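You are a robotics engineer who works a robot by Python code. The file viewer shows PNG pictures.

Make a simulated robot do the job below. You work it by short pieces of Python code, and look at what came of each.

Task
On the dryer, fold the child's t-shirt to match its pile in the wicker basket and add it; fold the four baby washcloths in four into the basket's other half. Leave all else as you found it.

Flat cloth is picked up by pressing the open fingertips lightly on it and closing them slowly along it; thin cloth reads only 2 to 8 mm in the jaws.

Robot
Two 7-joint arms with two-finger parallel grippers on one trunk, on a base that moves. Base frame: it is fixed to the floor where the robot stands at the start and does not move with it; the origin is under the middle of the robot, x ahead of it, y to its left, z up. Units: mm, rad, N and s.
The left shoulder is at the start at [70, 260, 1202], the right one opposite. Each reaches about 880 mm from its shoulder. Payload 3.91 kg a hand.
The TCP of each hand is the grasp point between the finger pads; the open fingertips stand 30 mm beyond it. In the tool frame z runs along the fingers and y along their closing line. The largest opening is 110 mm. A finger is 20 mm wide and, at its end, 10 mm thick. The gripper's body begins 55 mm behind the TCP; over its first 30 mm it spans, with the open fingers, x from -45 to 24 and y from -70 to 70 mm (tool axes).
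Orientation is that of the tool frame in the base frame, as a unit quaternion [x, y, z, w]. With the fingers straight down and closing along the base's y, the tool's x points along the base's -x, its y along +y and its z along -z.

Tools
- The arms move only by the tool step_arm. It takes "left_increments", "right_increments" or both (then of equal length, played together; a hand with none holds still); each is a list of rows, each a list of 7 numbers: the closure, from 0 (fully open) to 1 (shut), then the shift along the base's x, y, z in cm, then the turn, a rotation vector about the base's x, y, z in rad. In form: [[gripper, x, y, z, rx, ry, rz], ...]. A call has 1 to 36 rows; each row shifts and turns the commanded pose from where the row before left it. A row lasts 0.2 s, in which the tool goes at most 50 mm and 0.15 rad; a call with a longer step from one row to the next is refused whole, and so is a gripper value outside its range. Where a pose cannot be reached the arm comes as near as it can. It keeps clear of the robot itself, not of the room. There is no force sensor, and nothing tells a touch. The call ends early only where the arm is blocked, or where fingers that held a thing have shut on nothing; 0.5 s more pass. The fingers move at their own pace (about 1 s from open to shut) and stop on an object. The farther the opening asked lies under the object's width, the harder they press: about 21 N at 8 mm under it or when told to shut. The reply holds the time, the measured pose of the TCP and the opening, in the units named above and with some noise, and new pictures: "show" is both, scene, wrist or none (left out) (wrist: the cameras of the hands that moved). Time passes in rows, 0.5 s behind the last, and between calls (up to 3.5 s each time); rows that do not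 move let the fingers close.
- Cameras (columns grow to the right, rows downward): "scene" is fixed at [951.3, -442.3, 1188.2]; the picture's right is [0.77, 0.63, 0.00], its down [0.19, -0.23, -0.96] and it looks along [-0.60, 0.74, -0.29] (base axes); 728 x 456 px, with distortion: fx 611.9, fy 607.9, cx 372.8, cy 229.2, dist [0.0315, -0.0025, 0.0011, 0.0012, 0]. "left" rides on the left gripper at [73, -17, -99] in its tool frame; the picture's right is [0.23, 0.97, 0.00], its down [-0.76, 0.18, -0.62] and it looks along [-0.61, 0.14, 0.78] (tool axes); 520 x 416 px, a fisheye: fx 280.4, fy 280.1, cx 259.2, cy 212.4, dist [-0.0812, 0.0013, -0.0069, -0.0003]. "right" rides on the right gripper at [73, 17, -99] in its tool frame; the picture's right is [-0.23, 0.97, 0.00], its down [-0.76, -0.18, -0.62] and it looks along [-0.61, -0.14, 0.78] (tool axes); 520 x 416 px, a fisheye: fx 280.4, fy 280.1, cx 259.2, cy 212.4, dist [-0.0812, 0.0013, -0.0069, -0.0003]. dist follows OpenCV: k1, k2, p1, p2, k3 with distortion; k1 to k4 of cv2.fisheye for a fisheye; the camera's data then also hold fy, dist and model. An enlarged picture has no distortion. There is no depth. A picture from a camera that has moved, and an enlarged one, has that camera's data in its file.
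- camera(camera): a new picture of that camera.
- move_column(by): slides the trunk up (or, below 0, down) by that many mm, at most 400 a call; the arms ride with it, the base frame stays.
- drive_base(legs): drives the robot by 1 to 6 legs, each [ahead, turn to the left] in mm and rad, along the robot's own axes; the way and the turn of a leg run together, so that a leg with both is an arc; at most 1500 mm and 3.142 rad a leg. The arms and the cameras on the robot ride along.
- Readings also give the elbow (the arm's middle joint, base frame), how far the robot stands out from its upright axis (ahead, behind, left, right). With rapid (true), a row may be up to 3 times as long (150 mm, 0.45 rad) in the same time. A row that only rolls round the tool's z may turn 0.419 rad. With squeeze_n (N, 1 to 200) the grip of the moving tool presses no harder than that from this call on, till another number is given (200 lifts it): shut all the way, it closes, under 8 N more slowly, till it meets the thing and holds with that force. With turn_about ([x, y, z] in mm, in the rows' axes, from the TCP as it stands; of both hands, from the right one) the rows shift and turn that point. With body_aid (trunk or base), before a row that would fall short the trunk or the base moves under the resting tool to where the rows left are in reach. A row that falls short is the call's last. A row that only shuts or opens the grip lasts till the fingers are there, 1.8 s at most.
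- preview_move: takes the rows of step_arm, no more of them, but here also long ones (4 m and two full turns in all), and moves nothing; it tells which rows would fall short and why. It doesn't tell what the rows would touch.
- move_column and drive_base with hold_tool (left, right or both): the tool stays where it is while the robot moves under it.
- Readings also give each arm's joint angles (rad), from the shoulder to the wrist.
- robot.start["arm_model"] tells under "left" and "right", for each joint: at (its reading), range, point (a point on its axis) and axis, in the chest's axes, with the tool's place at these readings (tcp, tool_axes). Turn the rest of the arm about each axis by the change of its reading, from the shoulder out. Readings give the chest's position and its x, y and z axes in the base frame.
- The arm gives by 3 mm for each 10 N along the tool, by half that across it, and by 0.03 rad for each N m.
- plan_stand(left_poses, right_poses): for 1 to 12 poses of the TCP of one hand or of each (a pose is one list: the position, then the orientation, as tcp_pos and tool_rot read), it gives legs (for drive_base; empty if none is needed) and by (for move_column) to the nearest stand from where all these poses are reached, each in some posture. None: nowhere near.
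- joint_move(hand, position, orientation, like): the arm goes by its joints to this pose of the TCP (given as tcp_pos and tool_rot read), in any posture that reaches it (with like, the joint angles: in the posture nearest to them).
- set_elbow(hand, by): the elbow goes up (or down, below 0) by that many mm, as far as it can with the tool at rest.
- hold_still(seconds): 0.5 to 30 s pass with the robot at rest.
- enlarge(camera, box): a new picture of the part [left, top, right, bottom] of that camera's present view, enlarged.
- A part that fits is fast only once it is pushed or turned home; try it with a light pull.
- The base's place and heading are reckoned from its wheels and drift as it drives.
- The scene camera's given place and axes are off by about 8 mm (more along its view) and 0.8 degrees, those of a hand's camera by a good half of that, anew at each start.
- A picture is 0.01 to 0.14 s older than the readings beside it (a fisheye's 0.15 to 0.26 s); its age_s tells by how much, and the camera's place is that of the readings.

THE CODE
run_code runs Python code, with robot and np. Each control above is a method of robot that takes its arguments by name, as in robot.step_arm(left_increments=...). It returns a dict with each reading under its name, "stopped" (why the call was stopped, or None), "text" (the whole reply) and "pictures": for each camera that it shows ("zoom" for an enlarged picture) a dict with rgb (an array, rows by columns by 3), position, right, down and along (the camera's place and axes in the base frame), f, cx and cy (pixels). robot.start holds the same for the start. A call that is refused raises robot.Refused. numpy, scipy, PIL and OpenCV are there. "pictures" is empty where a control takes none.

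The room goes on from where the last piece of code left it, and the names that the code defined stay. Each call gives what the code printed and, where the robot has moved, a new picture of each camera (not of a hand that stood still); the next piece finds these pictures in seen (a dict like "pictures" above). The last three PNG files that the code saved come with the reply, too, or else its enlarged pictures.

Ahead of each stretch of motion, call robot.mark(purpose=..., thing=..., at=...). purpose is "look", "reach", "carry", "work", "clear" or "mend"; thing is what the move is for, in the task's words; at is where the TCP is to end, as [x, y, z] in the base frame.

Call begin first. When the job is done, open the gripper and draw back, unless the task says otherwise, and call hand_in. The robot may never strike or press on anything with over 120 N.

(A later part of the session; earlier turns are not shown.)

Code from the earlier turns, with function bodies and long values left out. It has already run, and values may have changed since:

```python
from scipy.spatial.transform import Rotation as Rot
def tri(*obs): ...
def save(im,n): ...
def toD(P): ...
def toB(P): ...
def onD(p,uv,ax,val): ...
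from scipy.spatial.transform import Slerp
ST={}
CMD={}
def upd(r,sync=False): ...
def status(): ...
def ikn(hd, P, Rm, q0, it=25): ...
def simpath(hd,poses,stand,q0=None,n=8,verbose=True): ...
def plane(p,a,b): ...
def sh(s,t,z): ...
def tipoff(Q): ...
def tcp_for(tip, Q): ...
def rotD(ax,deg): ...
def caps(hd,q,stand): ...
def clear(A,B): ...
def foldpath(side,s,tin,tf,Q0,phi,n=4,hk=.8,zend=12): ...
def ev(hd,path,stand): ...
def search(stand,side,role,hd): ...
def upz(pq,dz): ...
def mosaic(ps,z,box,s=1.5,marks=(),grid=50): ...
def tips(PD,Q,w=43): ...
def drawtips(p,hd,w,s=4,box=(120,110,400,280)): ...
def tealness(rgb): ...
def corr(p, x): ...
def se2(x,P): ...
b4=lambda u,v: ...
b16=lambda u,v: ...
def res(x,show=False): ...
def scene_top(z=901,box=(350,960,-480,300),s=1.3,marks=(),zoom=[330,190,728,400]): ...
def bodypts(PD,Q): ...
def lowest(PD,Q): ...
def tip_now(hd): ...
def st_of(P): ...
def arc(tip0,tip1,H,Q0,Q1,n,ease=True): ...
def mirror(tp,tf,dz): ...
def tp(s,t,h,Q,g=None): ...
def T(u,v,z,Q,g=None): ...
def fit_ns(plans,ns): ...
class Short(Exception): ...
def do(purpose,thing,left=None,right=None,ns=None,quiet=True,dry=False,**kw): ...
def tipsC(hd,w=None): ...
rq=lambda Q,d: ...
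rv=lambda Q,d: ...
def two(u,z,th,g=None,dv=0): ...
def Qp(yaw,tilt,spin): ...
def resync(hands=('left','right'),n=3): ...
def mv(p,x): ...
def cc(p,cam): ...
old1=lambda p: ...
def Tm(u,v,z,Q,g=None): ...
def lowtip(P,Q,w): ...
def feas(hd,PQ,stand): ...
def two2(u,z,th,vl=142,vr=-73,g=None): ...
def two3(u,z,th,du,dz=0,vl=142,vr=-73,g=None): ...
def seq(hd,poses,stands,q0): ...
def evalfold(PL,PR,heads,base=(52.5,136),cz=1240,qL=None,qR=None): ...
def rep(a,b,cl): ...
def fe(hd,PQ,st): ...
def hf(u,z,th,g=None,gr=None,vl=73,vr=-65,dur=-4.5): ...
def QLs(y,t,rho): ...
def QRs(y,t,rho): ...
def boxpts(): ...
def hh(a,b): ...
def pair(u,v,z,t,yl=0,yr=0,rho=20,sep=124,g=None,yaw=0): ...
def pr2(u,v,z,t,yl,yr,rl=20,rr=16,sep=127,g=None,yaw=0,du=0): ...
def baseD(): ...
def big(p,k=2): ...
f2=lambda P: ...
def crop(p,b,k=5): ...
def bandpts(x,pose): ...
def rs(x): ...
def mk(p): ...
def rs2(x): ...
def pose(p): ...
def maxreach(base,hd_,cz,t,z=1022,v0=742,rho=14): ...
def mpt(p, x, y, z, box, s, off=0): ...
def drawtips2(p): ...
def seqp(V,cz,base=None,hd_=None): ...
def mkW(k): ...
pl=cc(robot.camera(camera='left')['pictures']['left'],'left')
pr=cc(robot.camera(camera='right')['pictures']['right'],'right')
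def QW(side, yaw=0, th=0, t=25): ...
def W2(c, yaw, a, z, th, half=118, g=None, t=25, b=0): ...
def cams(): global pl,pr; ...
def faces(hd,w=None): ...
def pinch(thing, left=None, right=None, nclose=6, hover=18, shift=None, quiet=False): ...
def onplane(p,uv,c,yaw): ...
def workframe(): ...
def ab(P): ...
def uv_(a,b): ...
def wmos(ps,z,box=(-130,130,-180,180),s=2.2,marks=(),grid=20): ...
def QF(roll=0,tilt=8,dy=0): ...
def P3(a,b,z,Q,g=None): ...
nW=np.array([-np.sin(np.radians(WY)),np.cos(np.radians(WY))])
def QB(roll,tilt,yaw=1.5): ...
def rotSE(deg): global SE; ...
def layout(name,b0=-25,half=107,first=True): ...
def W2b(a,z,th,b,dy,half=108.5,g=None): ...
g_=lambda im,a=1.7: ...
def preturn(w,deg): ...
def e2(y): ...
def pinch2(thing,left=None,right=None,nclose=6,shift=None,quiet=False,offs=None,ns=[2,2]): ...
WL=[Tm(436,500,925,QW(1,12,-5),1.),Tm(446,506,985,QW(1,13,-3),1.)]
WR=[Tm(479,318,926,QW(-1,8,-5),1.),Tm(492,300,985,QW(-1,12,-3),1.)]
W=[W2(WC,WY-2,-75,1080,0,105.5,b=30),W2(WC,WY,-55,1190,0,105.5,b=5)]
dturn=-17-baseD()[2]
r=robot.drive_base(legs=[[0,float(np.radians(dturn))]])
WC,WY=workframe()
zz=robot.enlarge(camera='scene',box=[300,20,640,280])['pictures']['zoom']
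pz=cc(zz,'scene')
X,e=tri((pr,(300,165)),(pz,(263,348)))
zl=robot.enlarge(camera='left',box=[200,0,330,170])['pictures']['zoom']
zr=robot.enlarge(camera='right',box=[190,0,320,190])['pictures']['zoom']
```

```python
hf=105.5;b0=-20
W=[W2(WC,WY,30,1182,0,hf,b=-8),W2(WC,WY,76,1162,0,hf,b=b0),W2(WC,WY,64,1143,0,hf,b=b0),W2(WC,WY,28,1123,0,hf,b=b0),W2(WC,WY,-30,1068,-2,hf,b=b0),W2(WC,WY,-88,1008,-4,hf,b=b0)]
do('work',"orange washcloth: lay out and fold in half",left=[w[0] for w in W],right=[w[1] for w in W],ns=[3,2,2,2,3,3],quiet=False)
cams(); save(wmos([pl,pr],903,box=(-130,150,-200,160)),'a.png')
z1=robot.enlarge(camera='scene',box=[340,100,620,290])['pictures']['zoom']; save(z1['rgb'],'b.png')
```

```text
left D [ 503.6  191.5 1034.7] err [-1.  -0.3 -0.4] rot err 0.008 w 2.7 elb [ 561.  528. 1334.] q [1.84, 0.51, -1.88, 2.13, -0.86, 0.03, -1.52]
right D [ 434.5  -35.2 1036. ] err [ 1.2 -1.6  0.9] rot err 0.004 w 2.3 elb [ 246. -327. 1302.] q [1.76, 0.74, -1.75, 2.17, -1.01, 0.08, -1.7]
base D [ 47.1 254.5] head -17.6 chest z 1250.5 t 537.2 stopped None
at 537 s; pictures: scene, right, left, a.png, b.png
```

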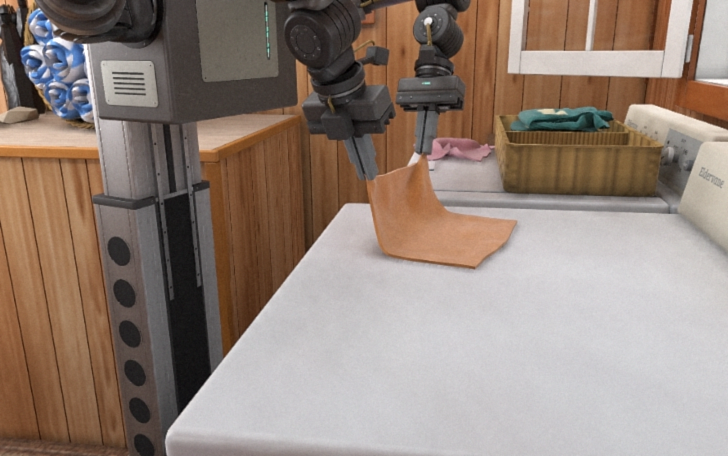

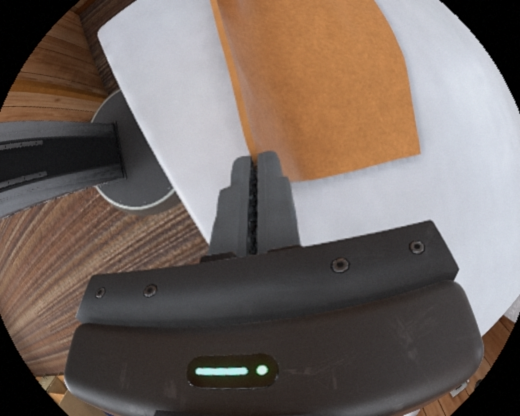

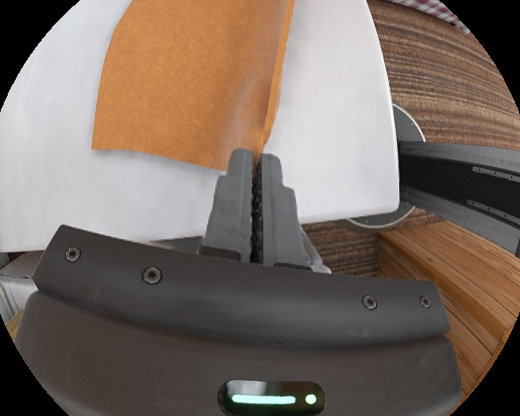

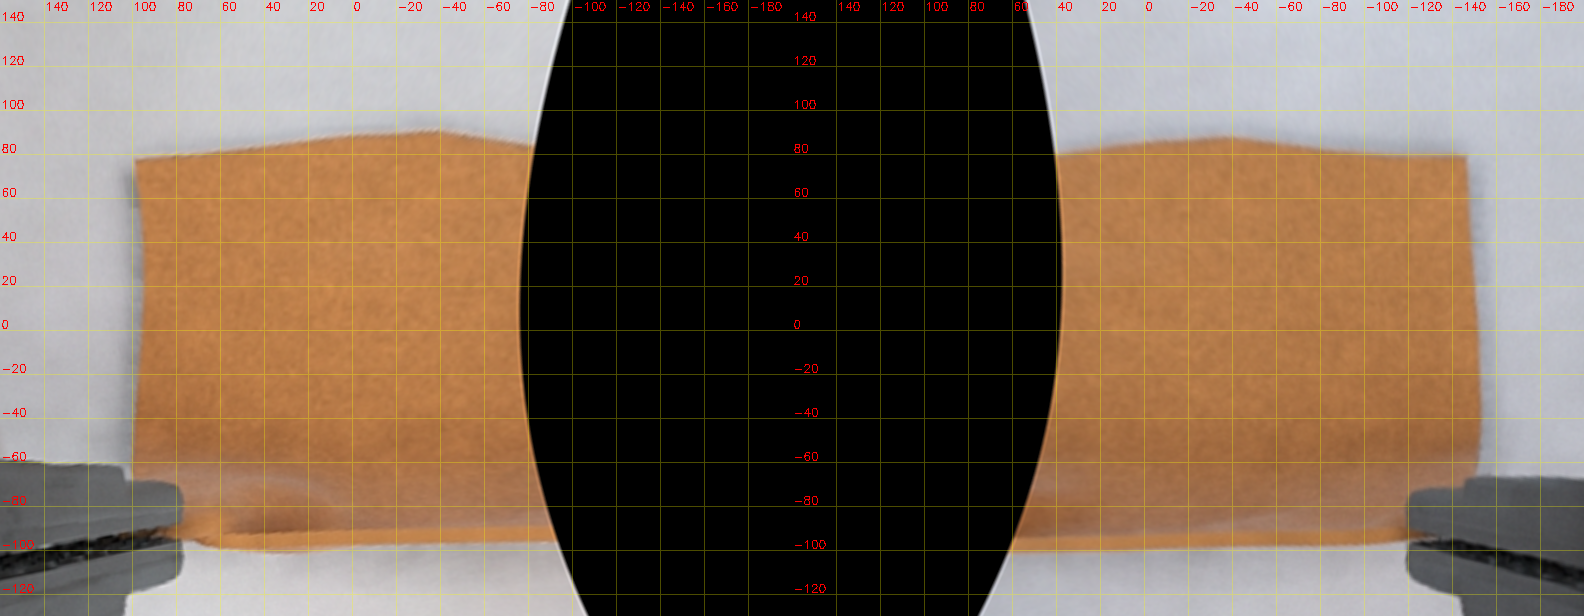

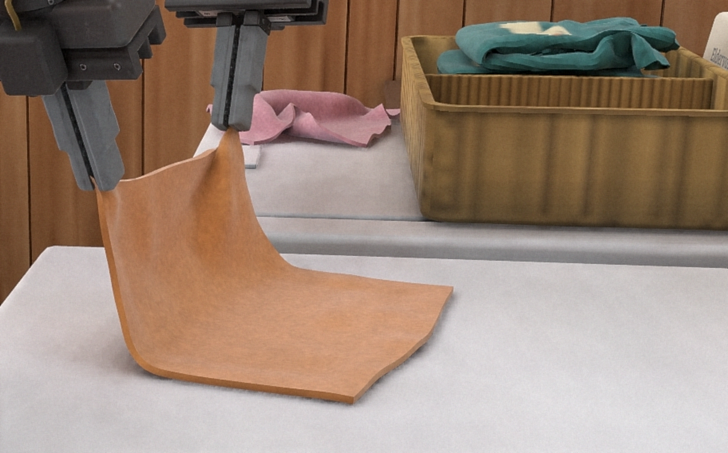

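```python
b0=-19.5
W=[W2b(a,z,th,b0,.4,hf) for a,z,th in[(-48,1003,2),(-5,989,9),(35,957,16),(58,930,21),(68,916,24)]]
print([round(min(lowest(*w[0][:2]),lowest(*w[1][:2]))) for w in W])
do('work',"orange washcloth: fold in half",left=[w[0] for w in W],right=[w[1] for w in W],ns=[2,2,2,2,2],quiet=False)
cams(); save(wmos([pl,pr],906,box=(-100,130,-200,160),marks=[f[:2] for f in faces('left',3)+faces('right',3)]),'a.png')
z1=robot.enlarge(camera='scene',box=[360,150,560,290])['pictures']['zoom']; save(z1['rgb'],'b.png')
```

```text
[1059, 1035, 993, 959, 941]
left D [664.2 140.7 940.7] err [-0.9 -1.  -0.1] rot err 0.005 w 2.7 elb [ 547.  342. 1241.] q [1.6, -0.0, -2.33, 0.69, -0.86, 1.16, -2.04]
right D [596.4 -85.7 941.5] err [ 1.1 -1.5  0.7] rot err 0.008 w 2.3 elb [ 396. -132. 1235.] q [1.59, 0.06, -2.4, 0.61, -1.01, 1.25, -2.3]
base D [ 47.1 254.5] head -17.6 chest z 1250.5 t 540.4 stopped None
at 540 s; pictures: scene, right, left, a.png, b.png
```

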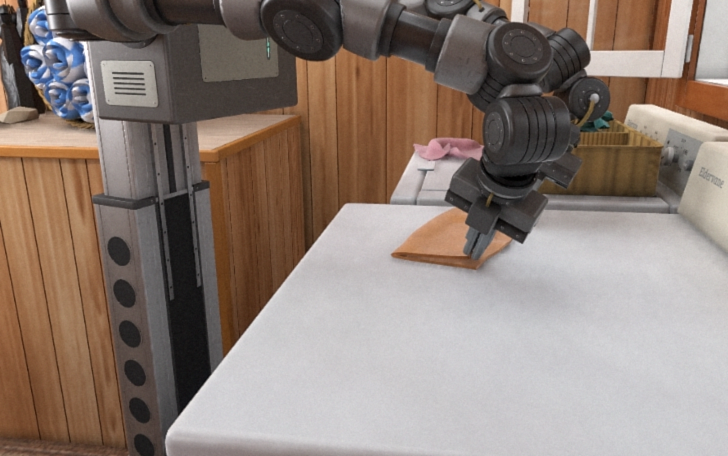

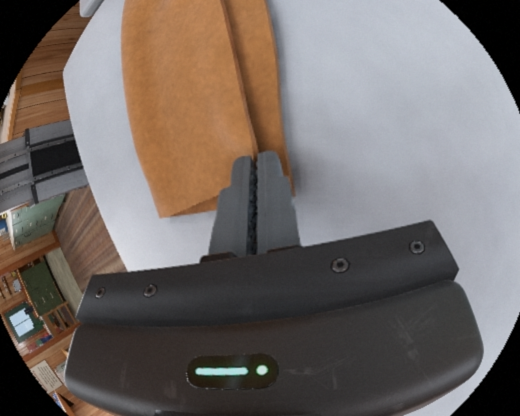

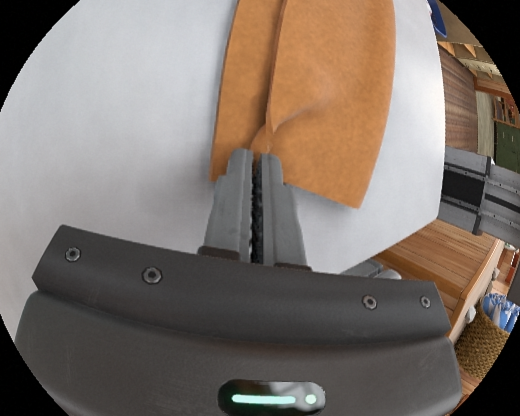

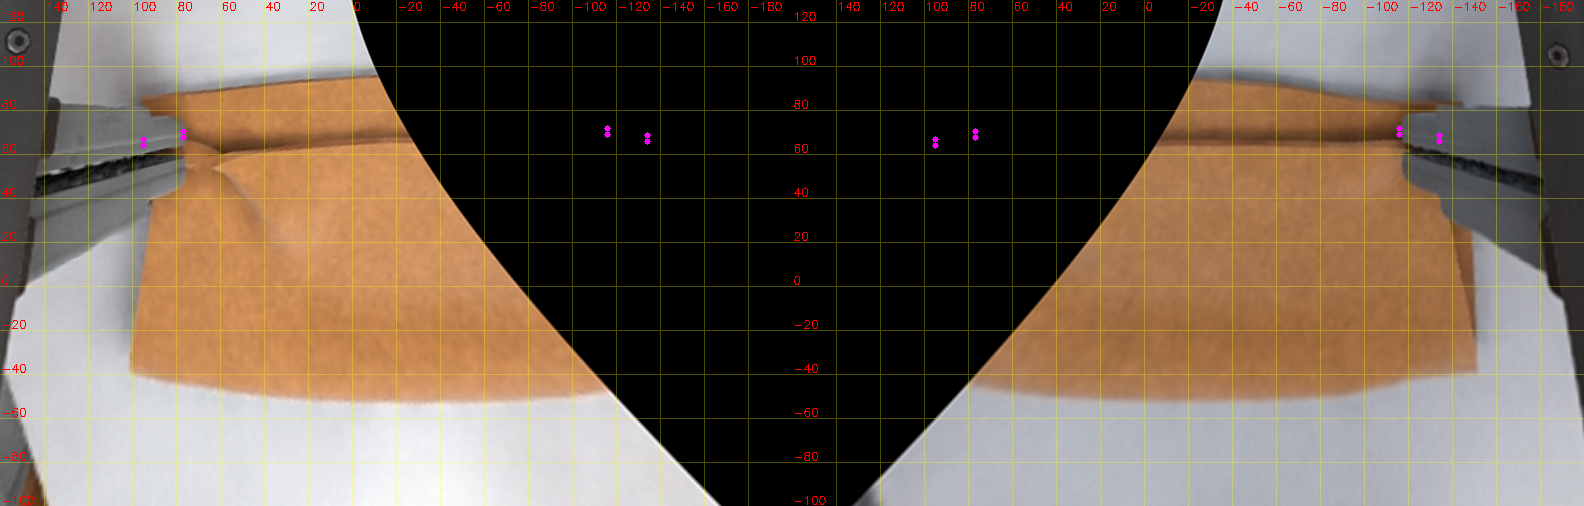

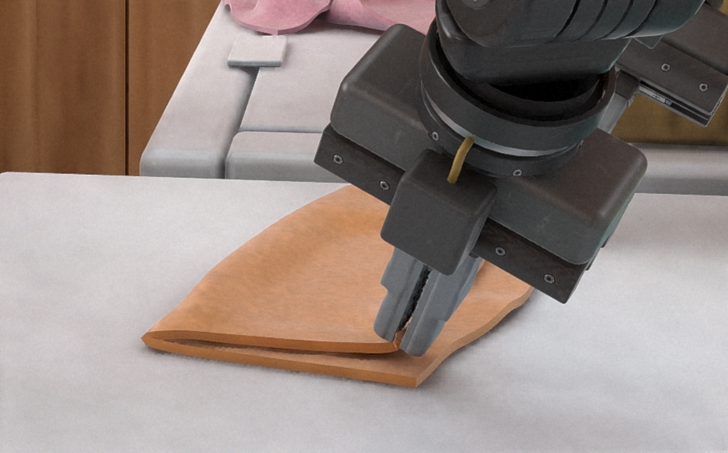

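```python
W=[W2b(80,913,24,b0,0,hf,1.),W2b(80,913,24,b0,0,hf,1.)]
do('work',"orange washcloth: fold in half",left=[w[0] for w in W],right=[w[1] for w in W],ns=[2,1])
W=[W2b(88,914,24,b0,0,hf,.8),W2b(98,928,22,b0,0,hf+5,.8),W2b(85,985,8,b0,0,hf+12,.75)]
do('clear',"orange washcloth",left=[w[0] for w in W],right=[w[1] for w in W],ns=[3,2,3],quiet=False)
cams(); save(wmos([pl,pr],907,box=(-100,130,-200,160)),'a.png')
z1=robot.enlarge(camera='scene',box=[360,150,560,290])['pictures']['zoom']; save(z1['rgb'],'b.png')
```

```text
left D [ 677.9  149.1 1012.1] err [-0.9 -0.8  0.2] rot err 0.006 w 28.1 elb [ 565.  421. 1306.] q [1.76, 0.23, -2.03, 1.11, -0.94, 0.7, -2.04]
right D [ 601.6 -100.3 1013.3] err [ 1.4 -1.9  1.4] rot err 0.005 w 25.7 elb [ 347. -222. 1316.] q [1.79, 0.34, -2.13, 1.14, -0.9, 0.77, -2.13]
base D [ 47.1 254.5] head -17.6 chest z 1250.6 t 543.8 stopped None
at 544 s; pictures: scene, right, left, a.png, b.png
```

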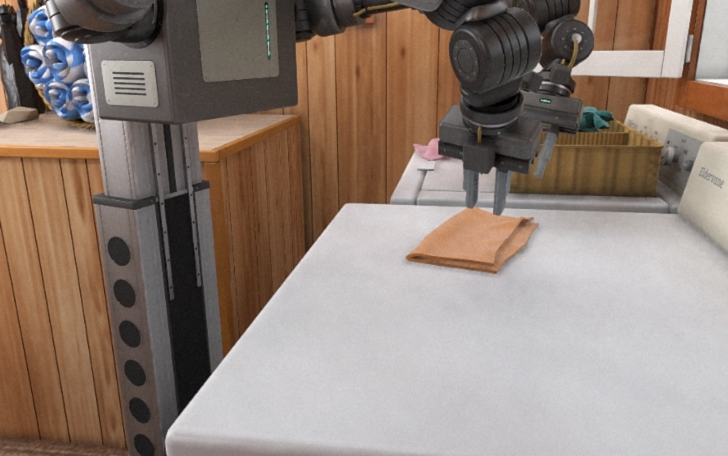

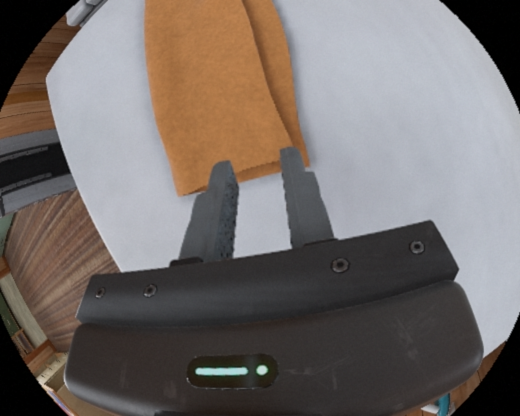

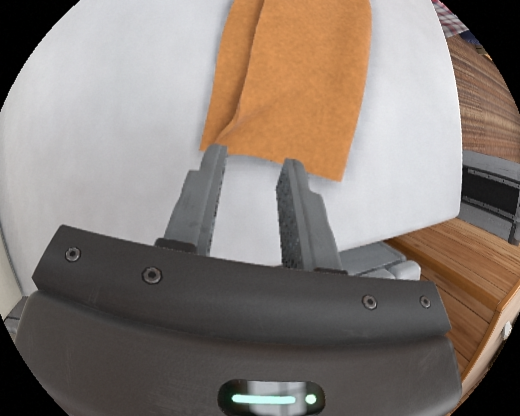

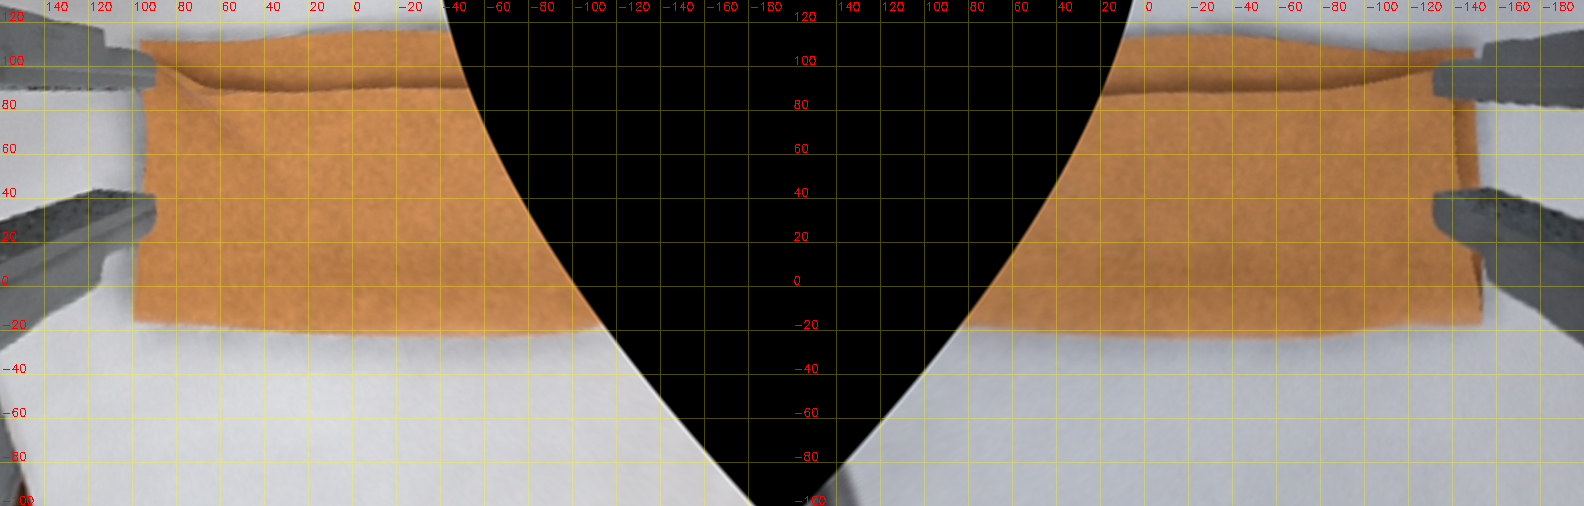

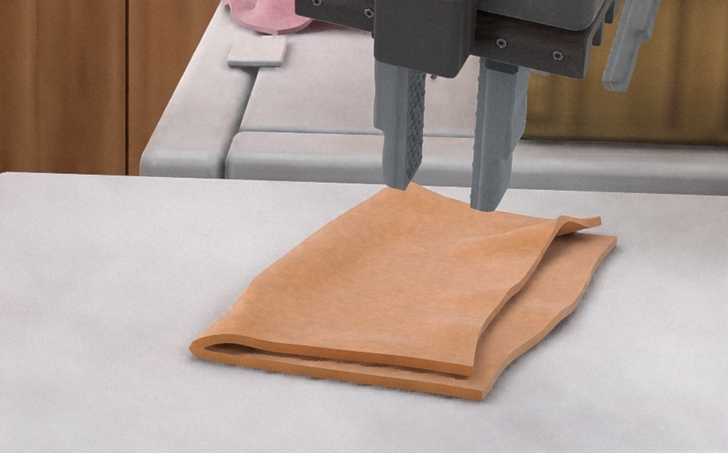

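```python
A0=46
Lw=P3(-10,255,1020,QF(-11,10,0),.675)
def chk(tilt,dy,rend):
    R=[P3(50,-20,1000,Slerp([0,1],Rot.concatenate([CMD['right'][1],QF(-8,tilt,dy)]))(.55),.7),P3(A0,86,950,QF(-8,tilt,dy),.7),P3(A0,86,905.8,QF(-8,tilt,dy),.7),P3(A0,50,975,QF(-8,tilt,dy),1),P3(A0,-25,1015,QF(4,tilt,dy),1),P3(A0,-95,980,QF(rend*.7,tilt,dy),1),P3(A0,-140,925,QF(rend,tilt,dy),1)]
    Lm=P3(30,190,1020,Slerp([0,1],Rot.concatenate([CMD['left'][1],Lw[1]]))(.55),.7)
    print(tilt,dy,rend); seqp(list(zip([Lm]+[Lw]*6,R)),1251); return Lm,R
for t_,d_,re in [(19,0,25),(10,0,25),(5,0,25),(10,0,32)]: chk(t_,d_,re)
```

```text
19 0 25
L err [0 0 0 0 0 0 0] mar [0.4 0.3 0.4 0.4 0.4 0.4 0.4] | R err [0 0 0 0 0 0 0] mar [0.4 0.  0.  0.  0.2 0.5 0.5] | clr [144  44  37  80 163 261 329]
  hh [122, 51, 88, 67, 164, 255, 322] low [1066, 1005, 961, 1030, 1076, 1022, 955]
10 0 25
L err [0 0 0 0 0 0 0] mar [0.4 0.3 0.4 0.4 0.4 0.4 0.4] | R err [0 0 3 0 0 0 0] mar [0.3 0.  0.  0.  0.2 0.5 0.5] | clr [140  53  49  82 166 264 332]
  hh [119, 50, 89, 67, 164, 257, 324] low [1070, 1015, 971, 1040, 1081, 1031, 964]
5 0 25
L err [0 0 0 0 0 0 0] mar [0.4 0.3 0.4 0.4 0.4 0.4 0.4] | R err [ 0 11 13  0  0  0  0] mar [0.3 0.  0.  0.  0.1 0.5 0.5] | clr [138  66  58  85 169 266 334]
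  hh [118, 47, 86, 65, 165, 258, 325] low [1071, 1020, 976, 1045, 1081, 1036, 969]
10 0 32
L err [0 0 0 0 0 0 0] mar [0.4 0.3 0.4 0.4 0.4 0.4 0.4] | R err [0 0 3 0 0 0 0] mar [0.3 0.  0.  0.  0.2 0.5 0.5] | clr [140  53  49  82 166 274 347]
  hh [119, 50, 89, 67, 164, 265, 335] low [1070, 1015, 971, 1040, 1081, 1023, 952]
at 544 s; pictures: none, as the robot has not moved
```

```python
Rw=W2(WC,WY,-20,1040,0,hf,.755,b=-220)[1]
def chk2(sg,tilt,rend):
    be,bo=(86,-140) if sg>0 else (-141,88)
    L=[P3(A0,be,950,QF(-8*sg,tilt),.7),P3(A0,be,905.8,QF(-8*sg,tilt),.7),P3(A0,be-36*sg,975,QF(-8*sg,tilt),1),P3(A0,-25,1015,QF(4*sg,tilt),1),P3(A0,bo+45*sg,980,QF(rend*.7*sg,tilt),1),P3(A0,bo,925,QF(rend*sg,tilt),1),P3(A0,-27,911,QF(-11*sg,10),.675)]
    print(sg,tilt,rend); seqp(list(zip(L,[Rw]*7)),1251)
for a_ in [(1,8,25),(1,15,25),(1,20,25),(1,0,25),(-1,8,25),(-1,15,25)]: chk2(*a_)
```

```text
1 8 25
L err [  0   0   0   0 108 182   0] mar [0.3 0.3 0.4 0.1 0.  0.  0.1] | R err [0 0 0 0 0 0 0] mar [0.4 0.4 0.4 0.4 0.4 0.4 0.4] | clr [338 347 296 193 206 207 240]
  hh [343, 356, 302, 194, 128, 123, 257] low [1017, 973, 1042, 1088, 1033, 966, 972]
1 15 25
L err [  0   0   0   0 182  79   0] mar [0.3 0.3 0.4 0.1 0.  0.  0. ] | R err [0 0 0 0 0 0 0] mar [0.4 0.4 0.4 0.4 0.4 0.4 0.4] | clr [337 346 296 193 210 109 240]
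  hh [343, 356, 302, 194, 126, 124, 257] low [1010, 966, 1035, 1080, 1026, 959, 972]
1 20 25
L err [ 0  0  0  0 50 66  0] mar [0.3 0.3 0.4 0.2 0.  0.  0.1] | R err [0 0 0 0 0 0 0] mar [0.4 0.4 0.4 0.4 0.4 0.4 0.4] | clr [338 345 296 193 139 106 240]
  hh [343, 356, 302, 194, 127, 118, 257] low [1004, 960, 1029, 1074, 1020, 954, 972]
1 0 25
L err [  0   0   0   0 110 184   0] mar [0.3 0.3 0.4 0.  0.  0.  0.1] | R err [0 0 0 0 0 0 0] mar [0.4 0.4 0.4 0.4 0.4 0.4 0.4] | clr [339 349 298 195 199 208 240]
  hh [343, 356, 302, 194, 126, 125, 257] low [1024, 980, 1049, 1095, 1040, 972, 972]
-1 8 25
L err [106  67  47  57  29  11   0] mar [0. 0. 0. 0. 0. 0. 0.] | R err [0 0 0 0 0 0 0] mar [0.4 0.4 0.4 0.4 0.4 0.4 0.4] | clr [188 143 144 207 305 363 186]
  hh [117, 139, 128, 212, 315, 388, 226] low [1017, 973, 1042, 1088, 1033, 966, 972]
-1 15 25
L err [ 72 163 152  88   0   0   0] mar [0.  0.  0.  0.  0.  0.4 0. ] | R err [0 0 0 0 0 0 0] mar [0.4 0.4 0.4 0.4 0.4 0.4 0.4] | clr [141 198 214 221 305 379 154]
  hh [117, 139, 127, 212, 315, 388, 226] low [1010, 966, 1035, 1080, 1026, 959, 972]
at 544 s; pictures: none, as the robot has not moved
```

```python
Lw=P3(-15,270,1030,QF(-11,10,0),.675)
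Qp=QF(-8,19,6)
Sr=Slerp([0,1],Rot.concatenate([CMD['right'][1],Qp])); Sl=Slerp([0,1],Rot.concatenate([CMD['left'][1],Lw[1]]))
WR=[P3(62,-30,995,Sr(.6),.72),P3(A0,86,948,Qp,.7)]
WL=[P3(25,205,1025,Sl(.6),.7),Lw]
seqp(list(zip(WL,WR)),1251)
do('reach','orange washcloth: left end',left=WL,right=WR,quiet=False)
cams(); save(wmos([pr,pl],907,box=(-60,140,-20,160),s=3.5,marks=[f[:2] for f in faces('right')]),'a.png')
z1=robot.enlarge(camera='scene',box=[390,170,560,290])['pictures']['zoom']; save(z1['rgb'],'b.png')
```

```text
L err [0 0] mar [0.4 0.3] | R err [0 0] mar [0.4 0.1] | clr [170  65]
  hh [149, 69] low [1061, 1003]
left D [ 624.4  339.2 1058.3] err [-0.2 -0.8 -0.7] rot err 0.007 w 34.3 elb [ 534.  628. 1330.] q [1.87, 0.78, -1.79, 1.98, -1.24, 0.09, -0.33]
right D [623.1 143.5 977.1] err [ 1.4 -1.5  1. ] rot err 0.008 w 32.0 elb [ 410.   15. 1292.] q [1.72, -0.31, -1.96, 1.12, -1.3, -0.04, -0.24]
base D [ 47.  254.6] head -17.6 chest z 1251.3 t 546.6 stopped None
at 547 s; pictures: scene, right, left, a.png, b.png
```

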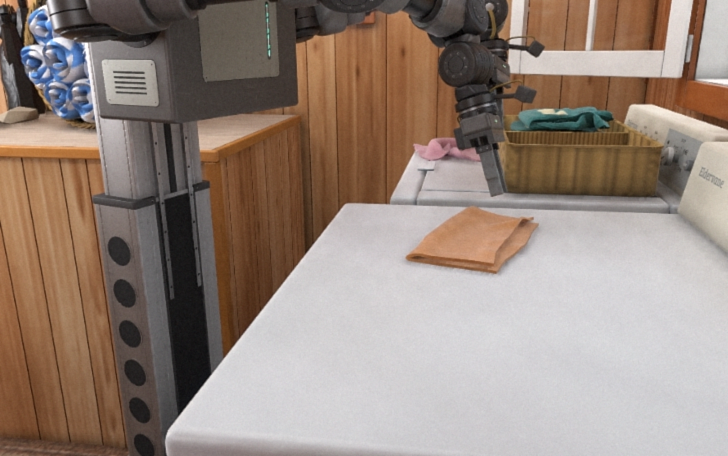

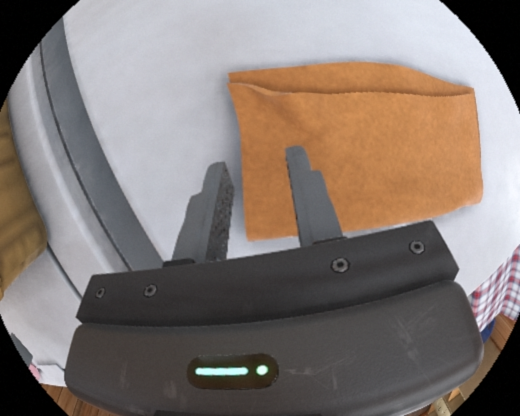

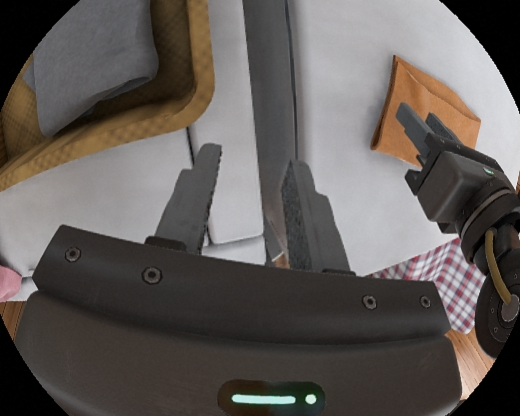

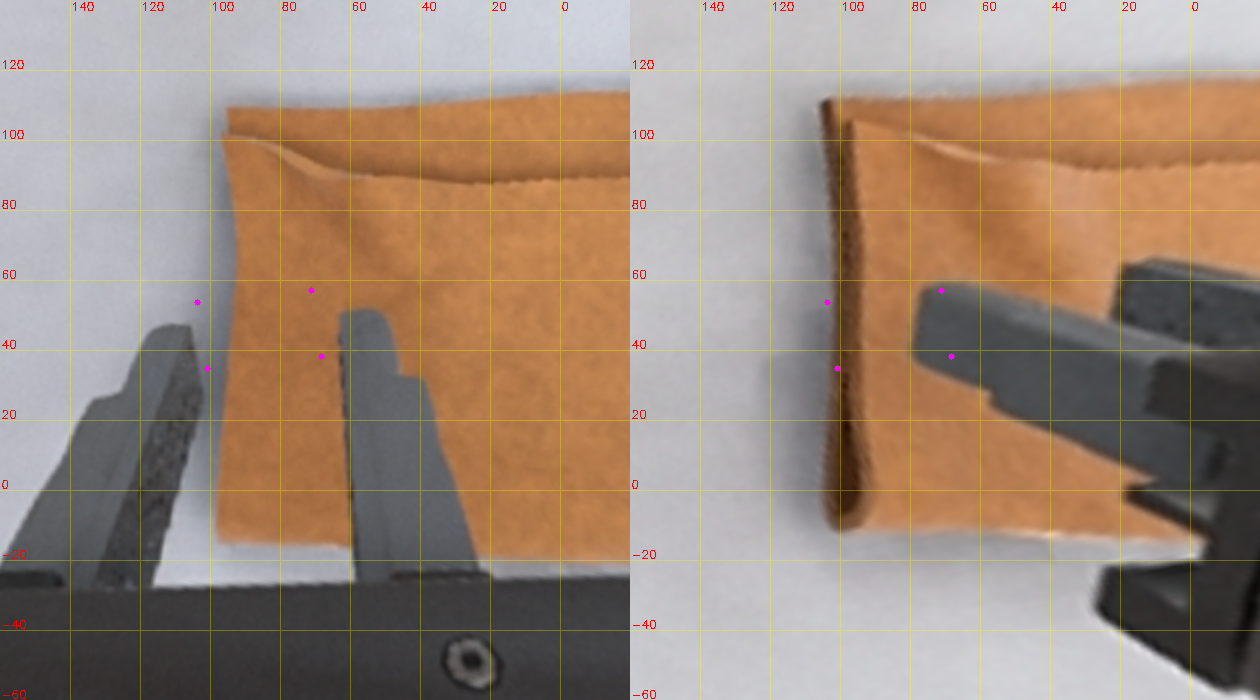

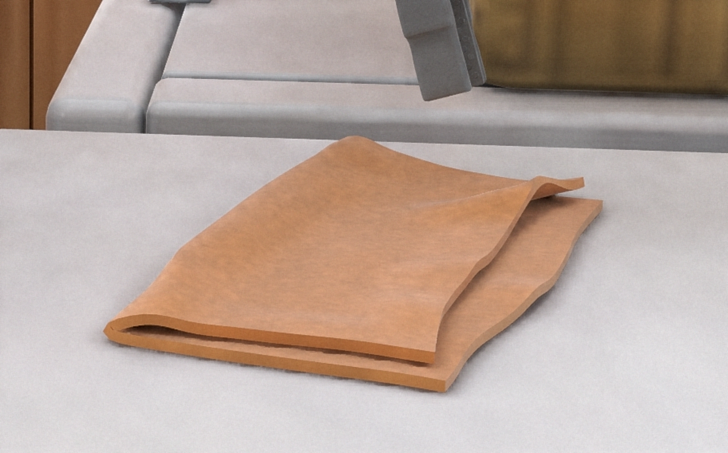

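```python
p=uv_(52,87)
pinch2('orange washcloth: left end',right=(p[0],p[1],905.8,Qp,.7,-nW() if callable(nW) else -e2(WY+90)))
cams(); save(big(pr,2),'a.png')
z=robot.enlarge(camera='left',box=[0,0,220,190])['pictures']['zoom']; save(g_(z['rgb'],1.7),'c.png')
z1=robot.enlarge(camera='scene',box=[390,170,560,290])['pictures']['zoom']; save(z1['rgb'],'b.png')
```

```text
left D [ 623.8  339.2 1058.3] err [-0.7 -0.8 -0.7] rot err 0.003 w 34.3 elb [ 534.  628. 1330.] q [1.87, 0.78, -1.79, 1.98, -1.24, 0.09, -0.34]
right D [625.1 131.3 936.3] err [ 1.2 -1.   2.4] rot err 0.004 w 10.1 elb [ 413.    8. 1264.] q [1.64, -0.3, -2.0, 1.1, -1.24, -0.09, -0.27]
base D [ 47.  254.6] head -17.6 chest z 1251.3 t 549.7 stopped None
at 550 s; pictures: scene, right, a.png, c.png, b.png
```

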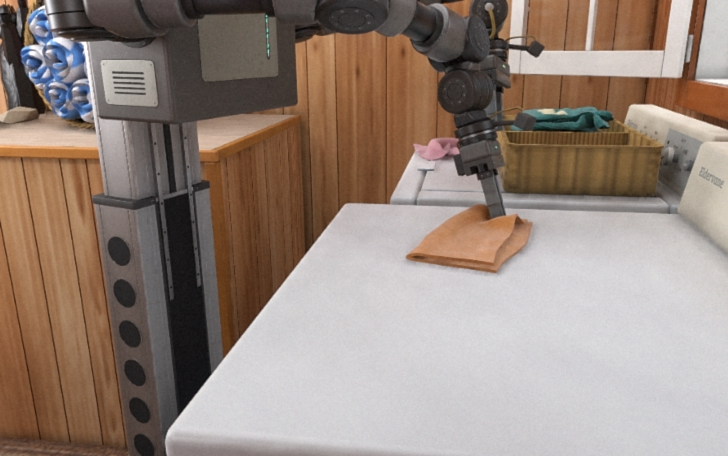

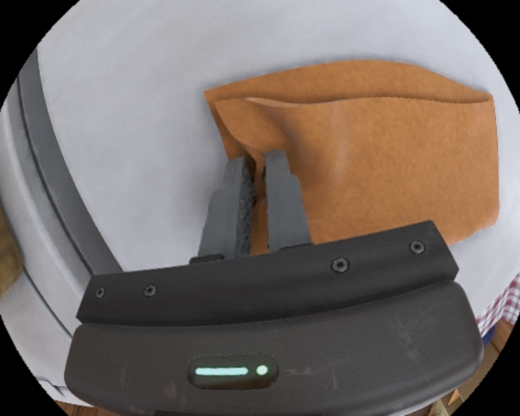

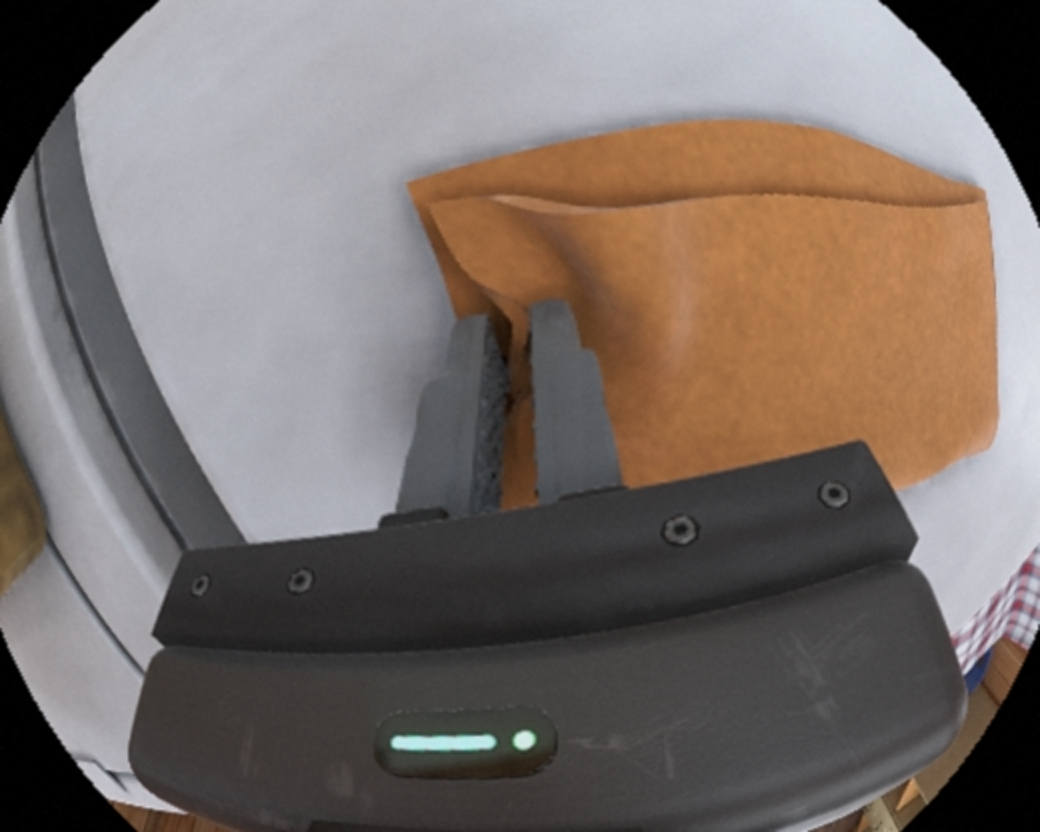

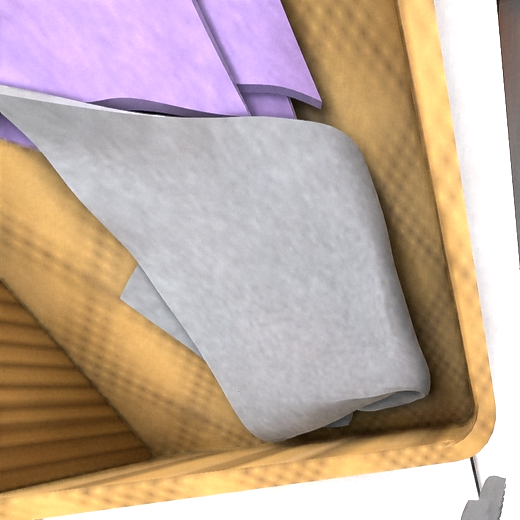

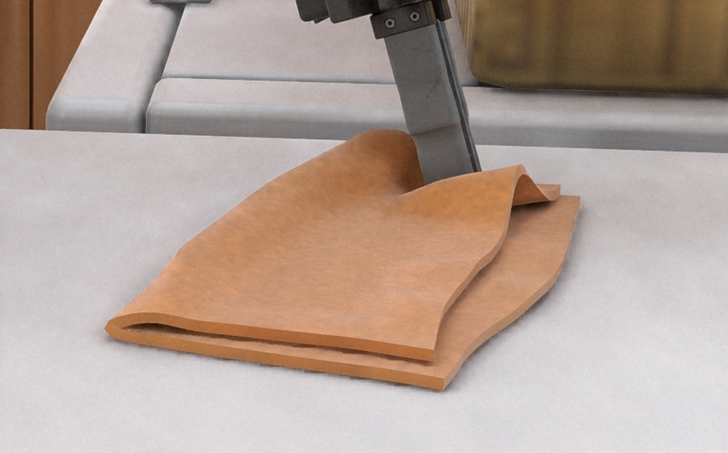

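```python
z=robot.enlarge(camera='left',box=[360,40,480,170])['pictures']['zoom']; save(g_(z['rgb'],1.3),'c.png')
do('work','orange washcloth: fold in four',right=[P3(52,70,925,Qp,1.),P3(51,52,962,QF(-8,19,4),1.)],ns=[2,2],quiet=False)
cams(); 
z=robot.enlarge(camera='left',box=[360,40,480,170])['pictures']['zoom']; save(g_(z['rgb'],1.3),'a.png')
z1=robot.enlarge(camera='scene',box=[390,150,560,290])['pictures']['zoom']; save(z1['rgb'],'b.png')
```

```text
left D [ 623.8  339.  1058.3] err [-0.8 -1.  -0.7] rot err 0.003 w 34.3 elb [ 534.  628. 1330.] q [1.87, 0.78, -1.79, 1.98, -1.24, 0.1, -0.34]
right D [617.7 109.  991.2] err [ 1.3 -2.4  1.1] rot err 0.005 w 10.1 elb [ 409.  -17. 1311.] q [1.77, -0.23, -1.97, 1.25, -1.29, -0.03, -0.19]
base D [ 47.  254.6] head -17.6 chest z 1250.7 t 551.0 stopped None
at 551 s; pictures: scene, right, c.png, a.png, b.png
```

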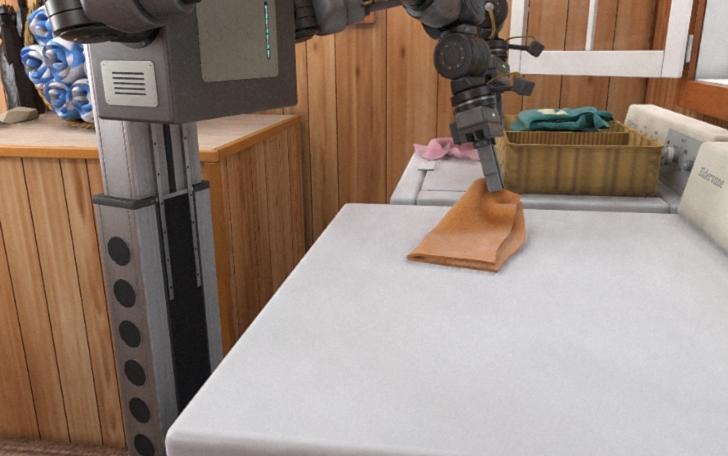

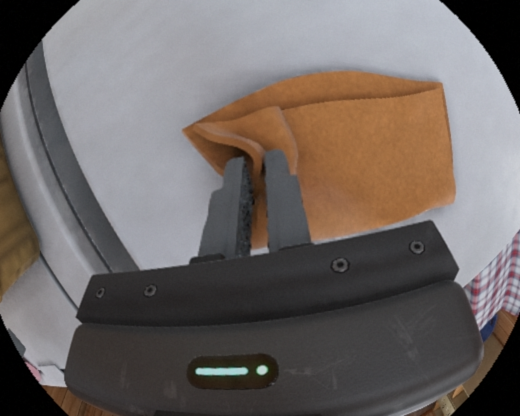

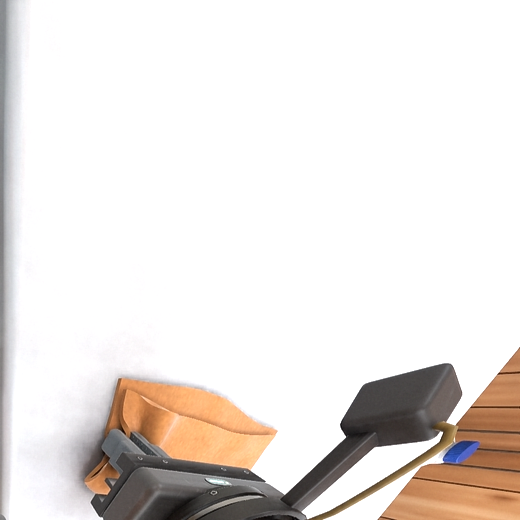

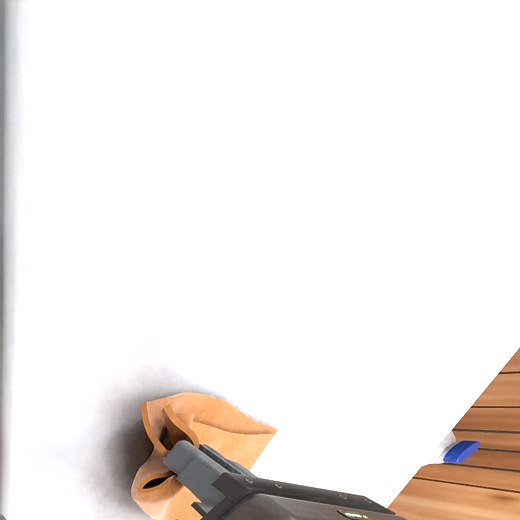

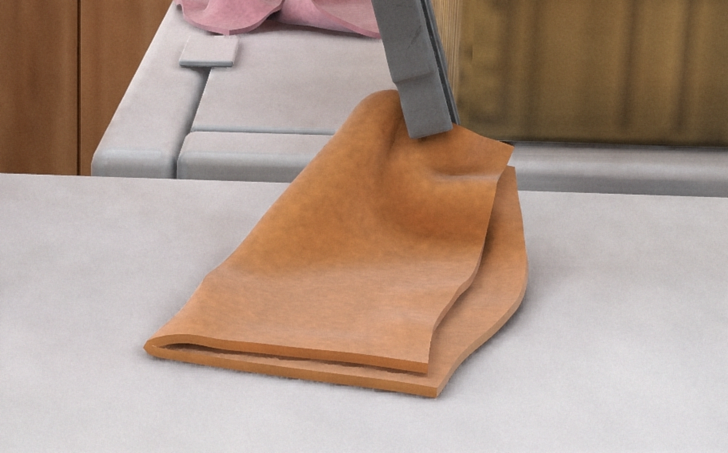

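```python
W=[P3(51,12,1004,QF(-4,19,2),1.),P3(51,-32,1014,QF(4,18,0),1.),P3(51,-85,996,QF(14,16,0),1.),P3(51,-120,962,QF(23,13,0),1.),P3(51,-134,934,QF(28,10,0),1.)]
print([round(lowest(*w[:2])) for w in W])
do('work','orange washcloth: fold in four',right=W,ns=[2,2,2,2,2],quiet=False)
cams(); save(wmos([pr,pl],912,box=(-60,140,-200,40),s=3,marks=[f[:2] for f in faces('right',10)]),'a.png')
z1=robot.enlarge(camera='scene',box=[390,170,560,290])['pictures']['zoom']; save(z1['rgb'],'b.png'); save(big(pr,2),'c.png')
```

```text
[1065, 1076, 1046, 1002, 968]
left D [ 623.7  338.7 1058.4] err [-0.8 -1.3 -0.6] rot err 0.003 w 34.3 elb [ 534.  628. 1330.] q [1.87, 0.78, -1.79, 1.98, -1.24, 0.1, -0.33]
right D [561.5 -86.8 961.2] err [ 1.7 -3.1  1.1] rot err 0.003 w 4.7 elb [ 284. -302. 1261.] q [1.64, 0.62, -1.9, 1.64, -0.77, 0.12, -0.47]
base D [ 47.1 254.5] head -17.6 chest z 1250.4 t 553.6 stopped None
at 554 s; pictures: scene, right, a.png, b.png, c.png
```

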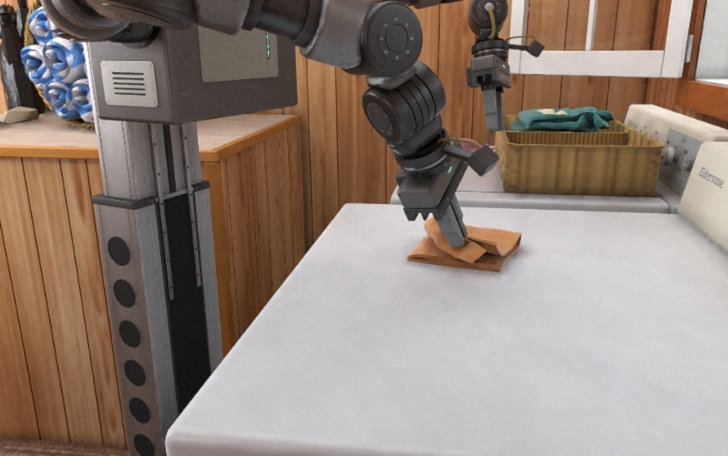

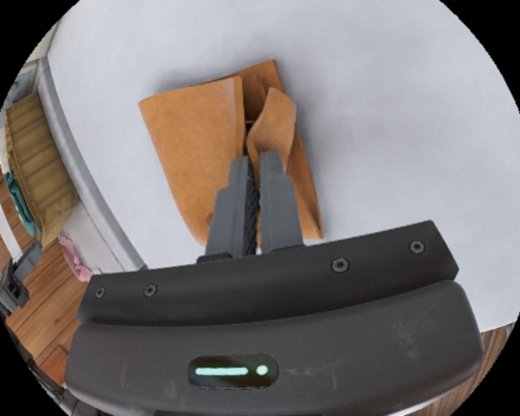

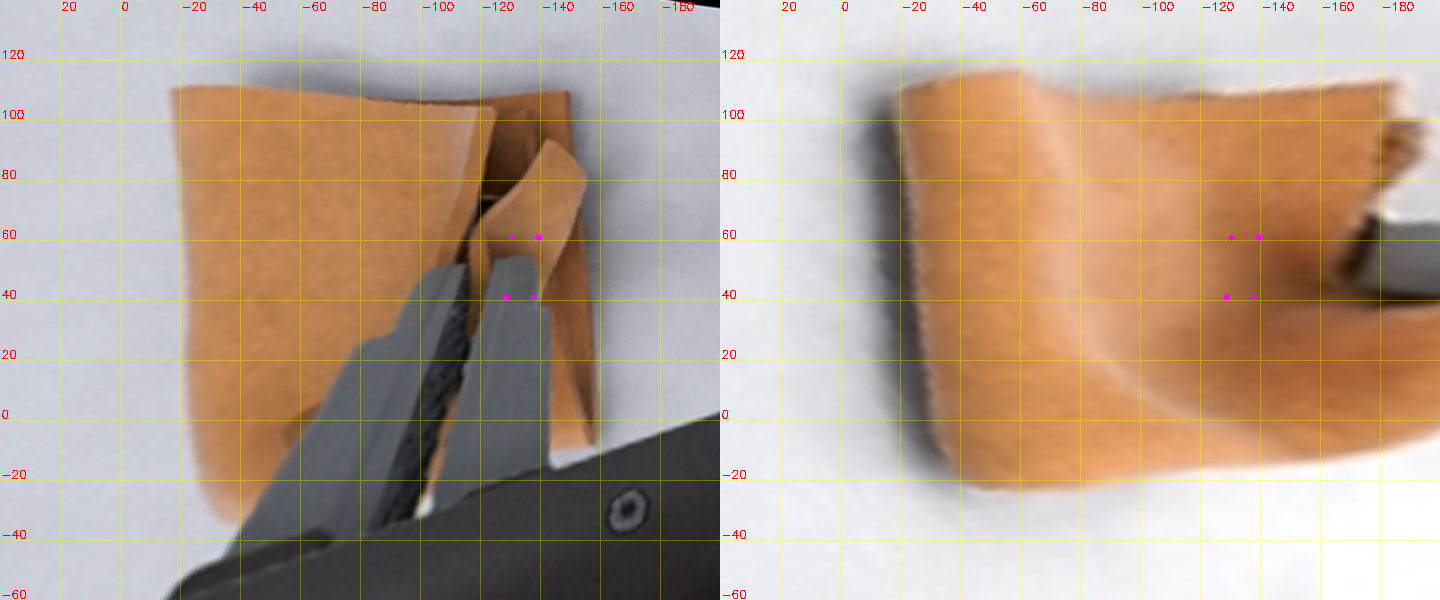

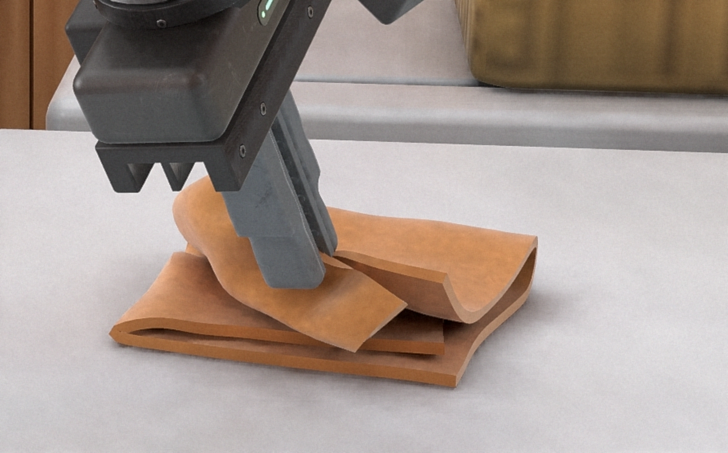

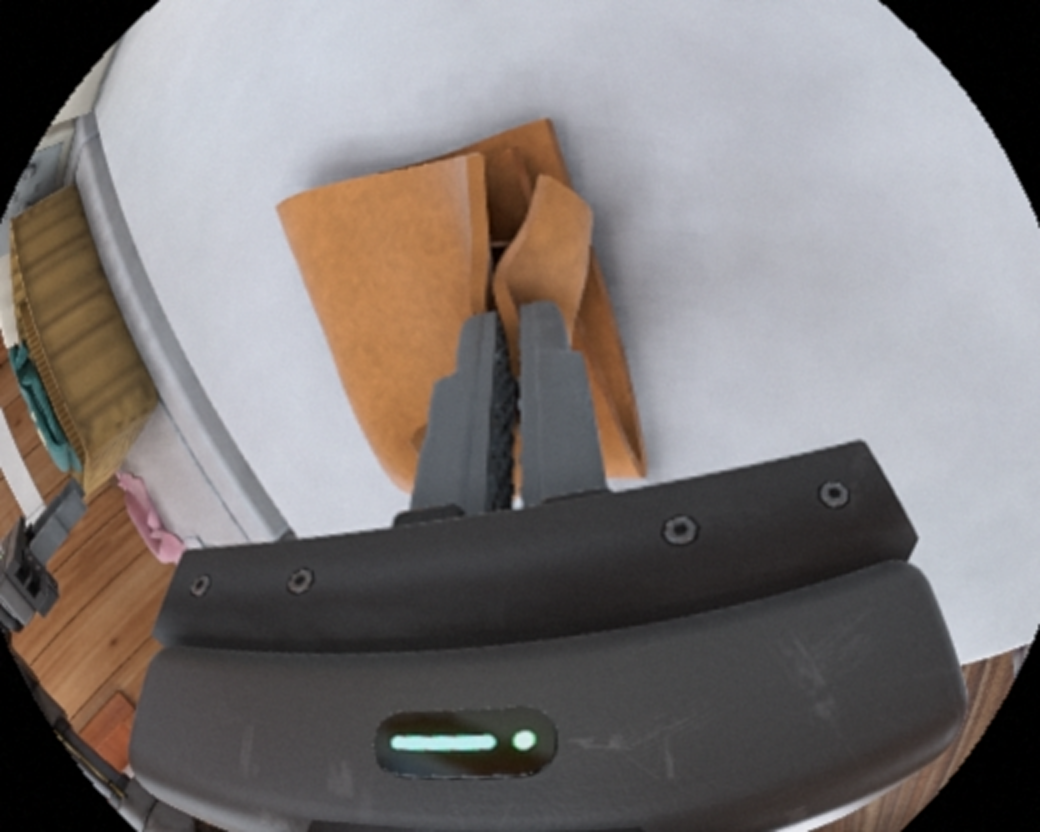

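```python
do('work','orange washcloth: fold in four',right=[P3(52,-142,927,QF(27,9,0),1.)],ns=[2])
W=[P3(52,-146,927,QF(22,8,0),.86),P3(53,-162,922,QF(11,7,0),.86),P3(53,-184,922,QF(4,6,0),.86),P3(45,-215,975,QF(0,8,0),.8)]
do('clear','orange washcloth',right=W,ns=[3,2,2,2],quiet=False)
cams(); save(wmos([pr,pl],912,box=(-60,140,-200,40),s=3),'a.png')
z1=robot.enlarge(camera='scene',box=[390,170,560,290])['pictures']['zoom']; save(z1['rgb'],'b.png'); save(big(pr,2),'c.png')
```

```text
left D [ 623.5  339.1 1058.4] err [-1.1 -0.9 -0.6] rot err 0.003 w 34.3 elb [ 534.  628. 1331.] q [1.87, 0.78, -1.79, 1.98, -1.24, 0.09, -0.34]
right D [ 535.6 -148.1 1005.6] err [ 0.8 -1.9  0.9] rot err 0.004 w 21.8 elb [ 311. -261. 1340.] q [1.87, 0.47, -2.05, 1.64, -1.15, 0.11, -0.41]
base D [ 47.  254.6] head -17.6 chest z 1252.4 t 556.7 stopped None
at 557 s; pictures: scene, right, a.png, b.png, c.png
```

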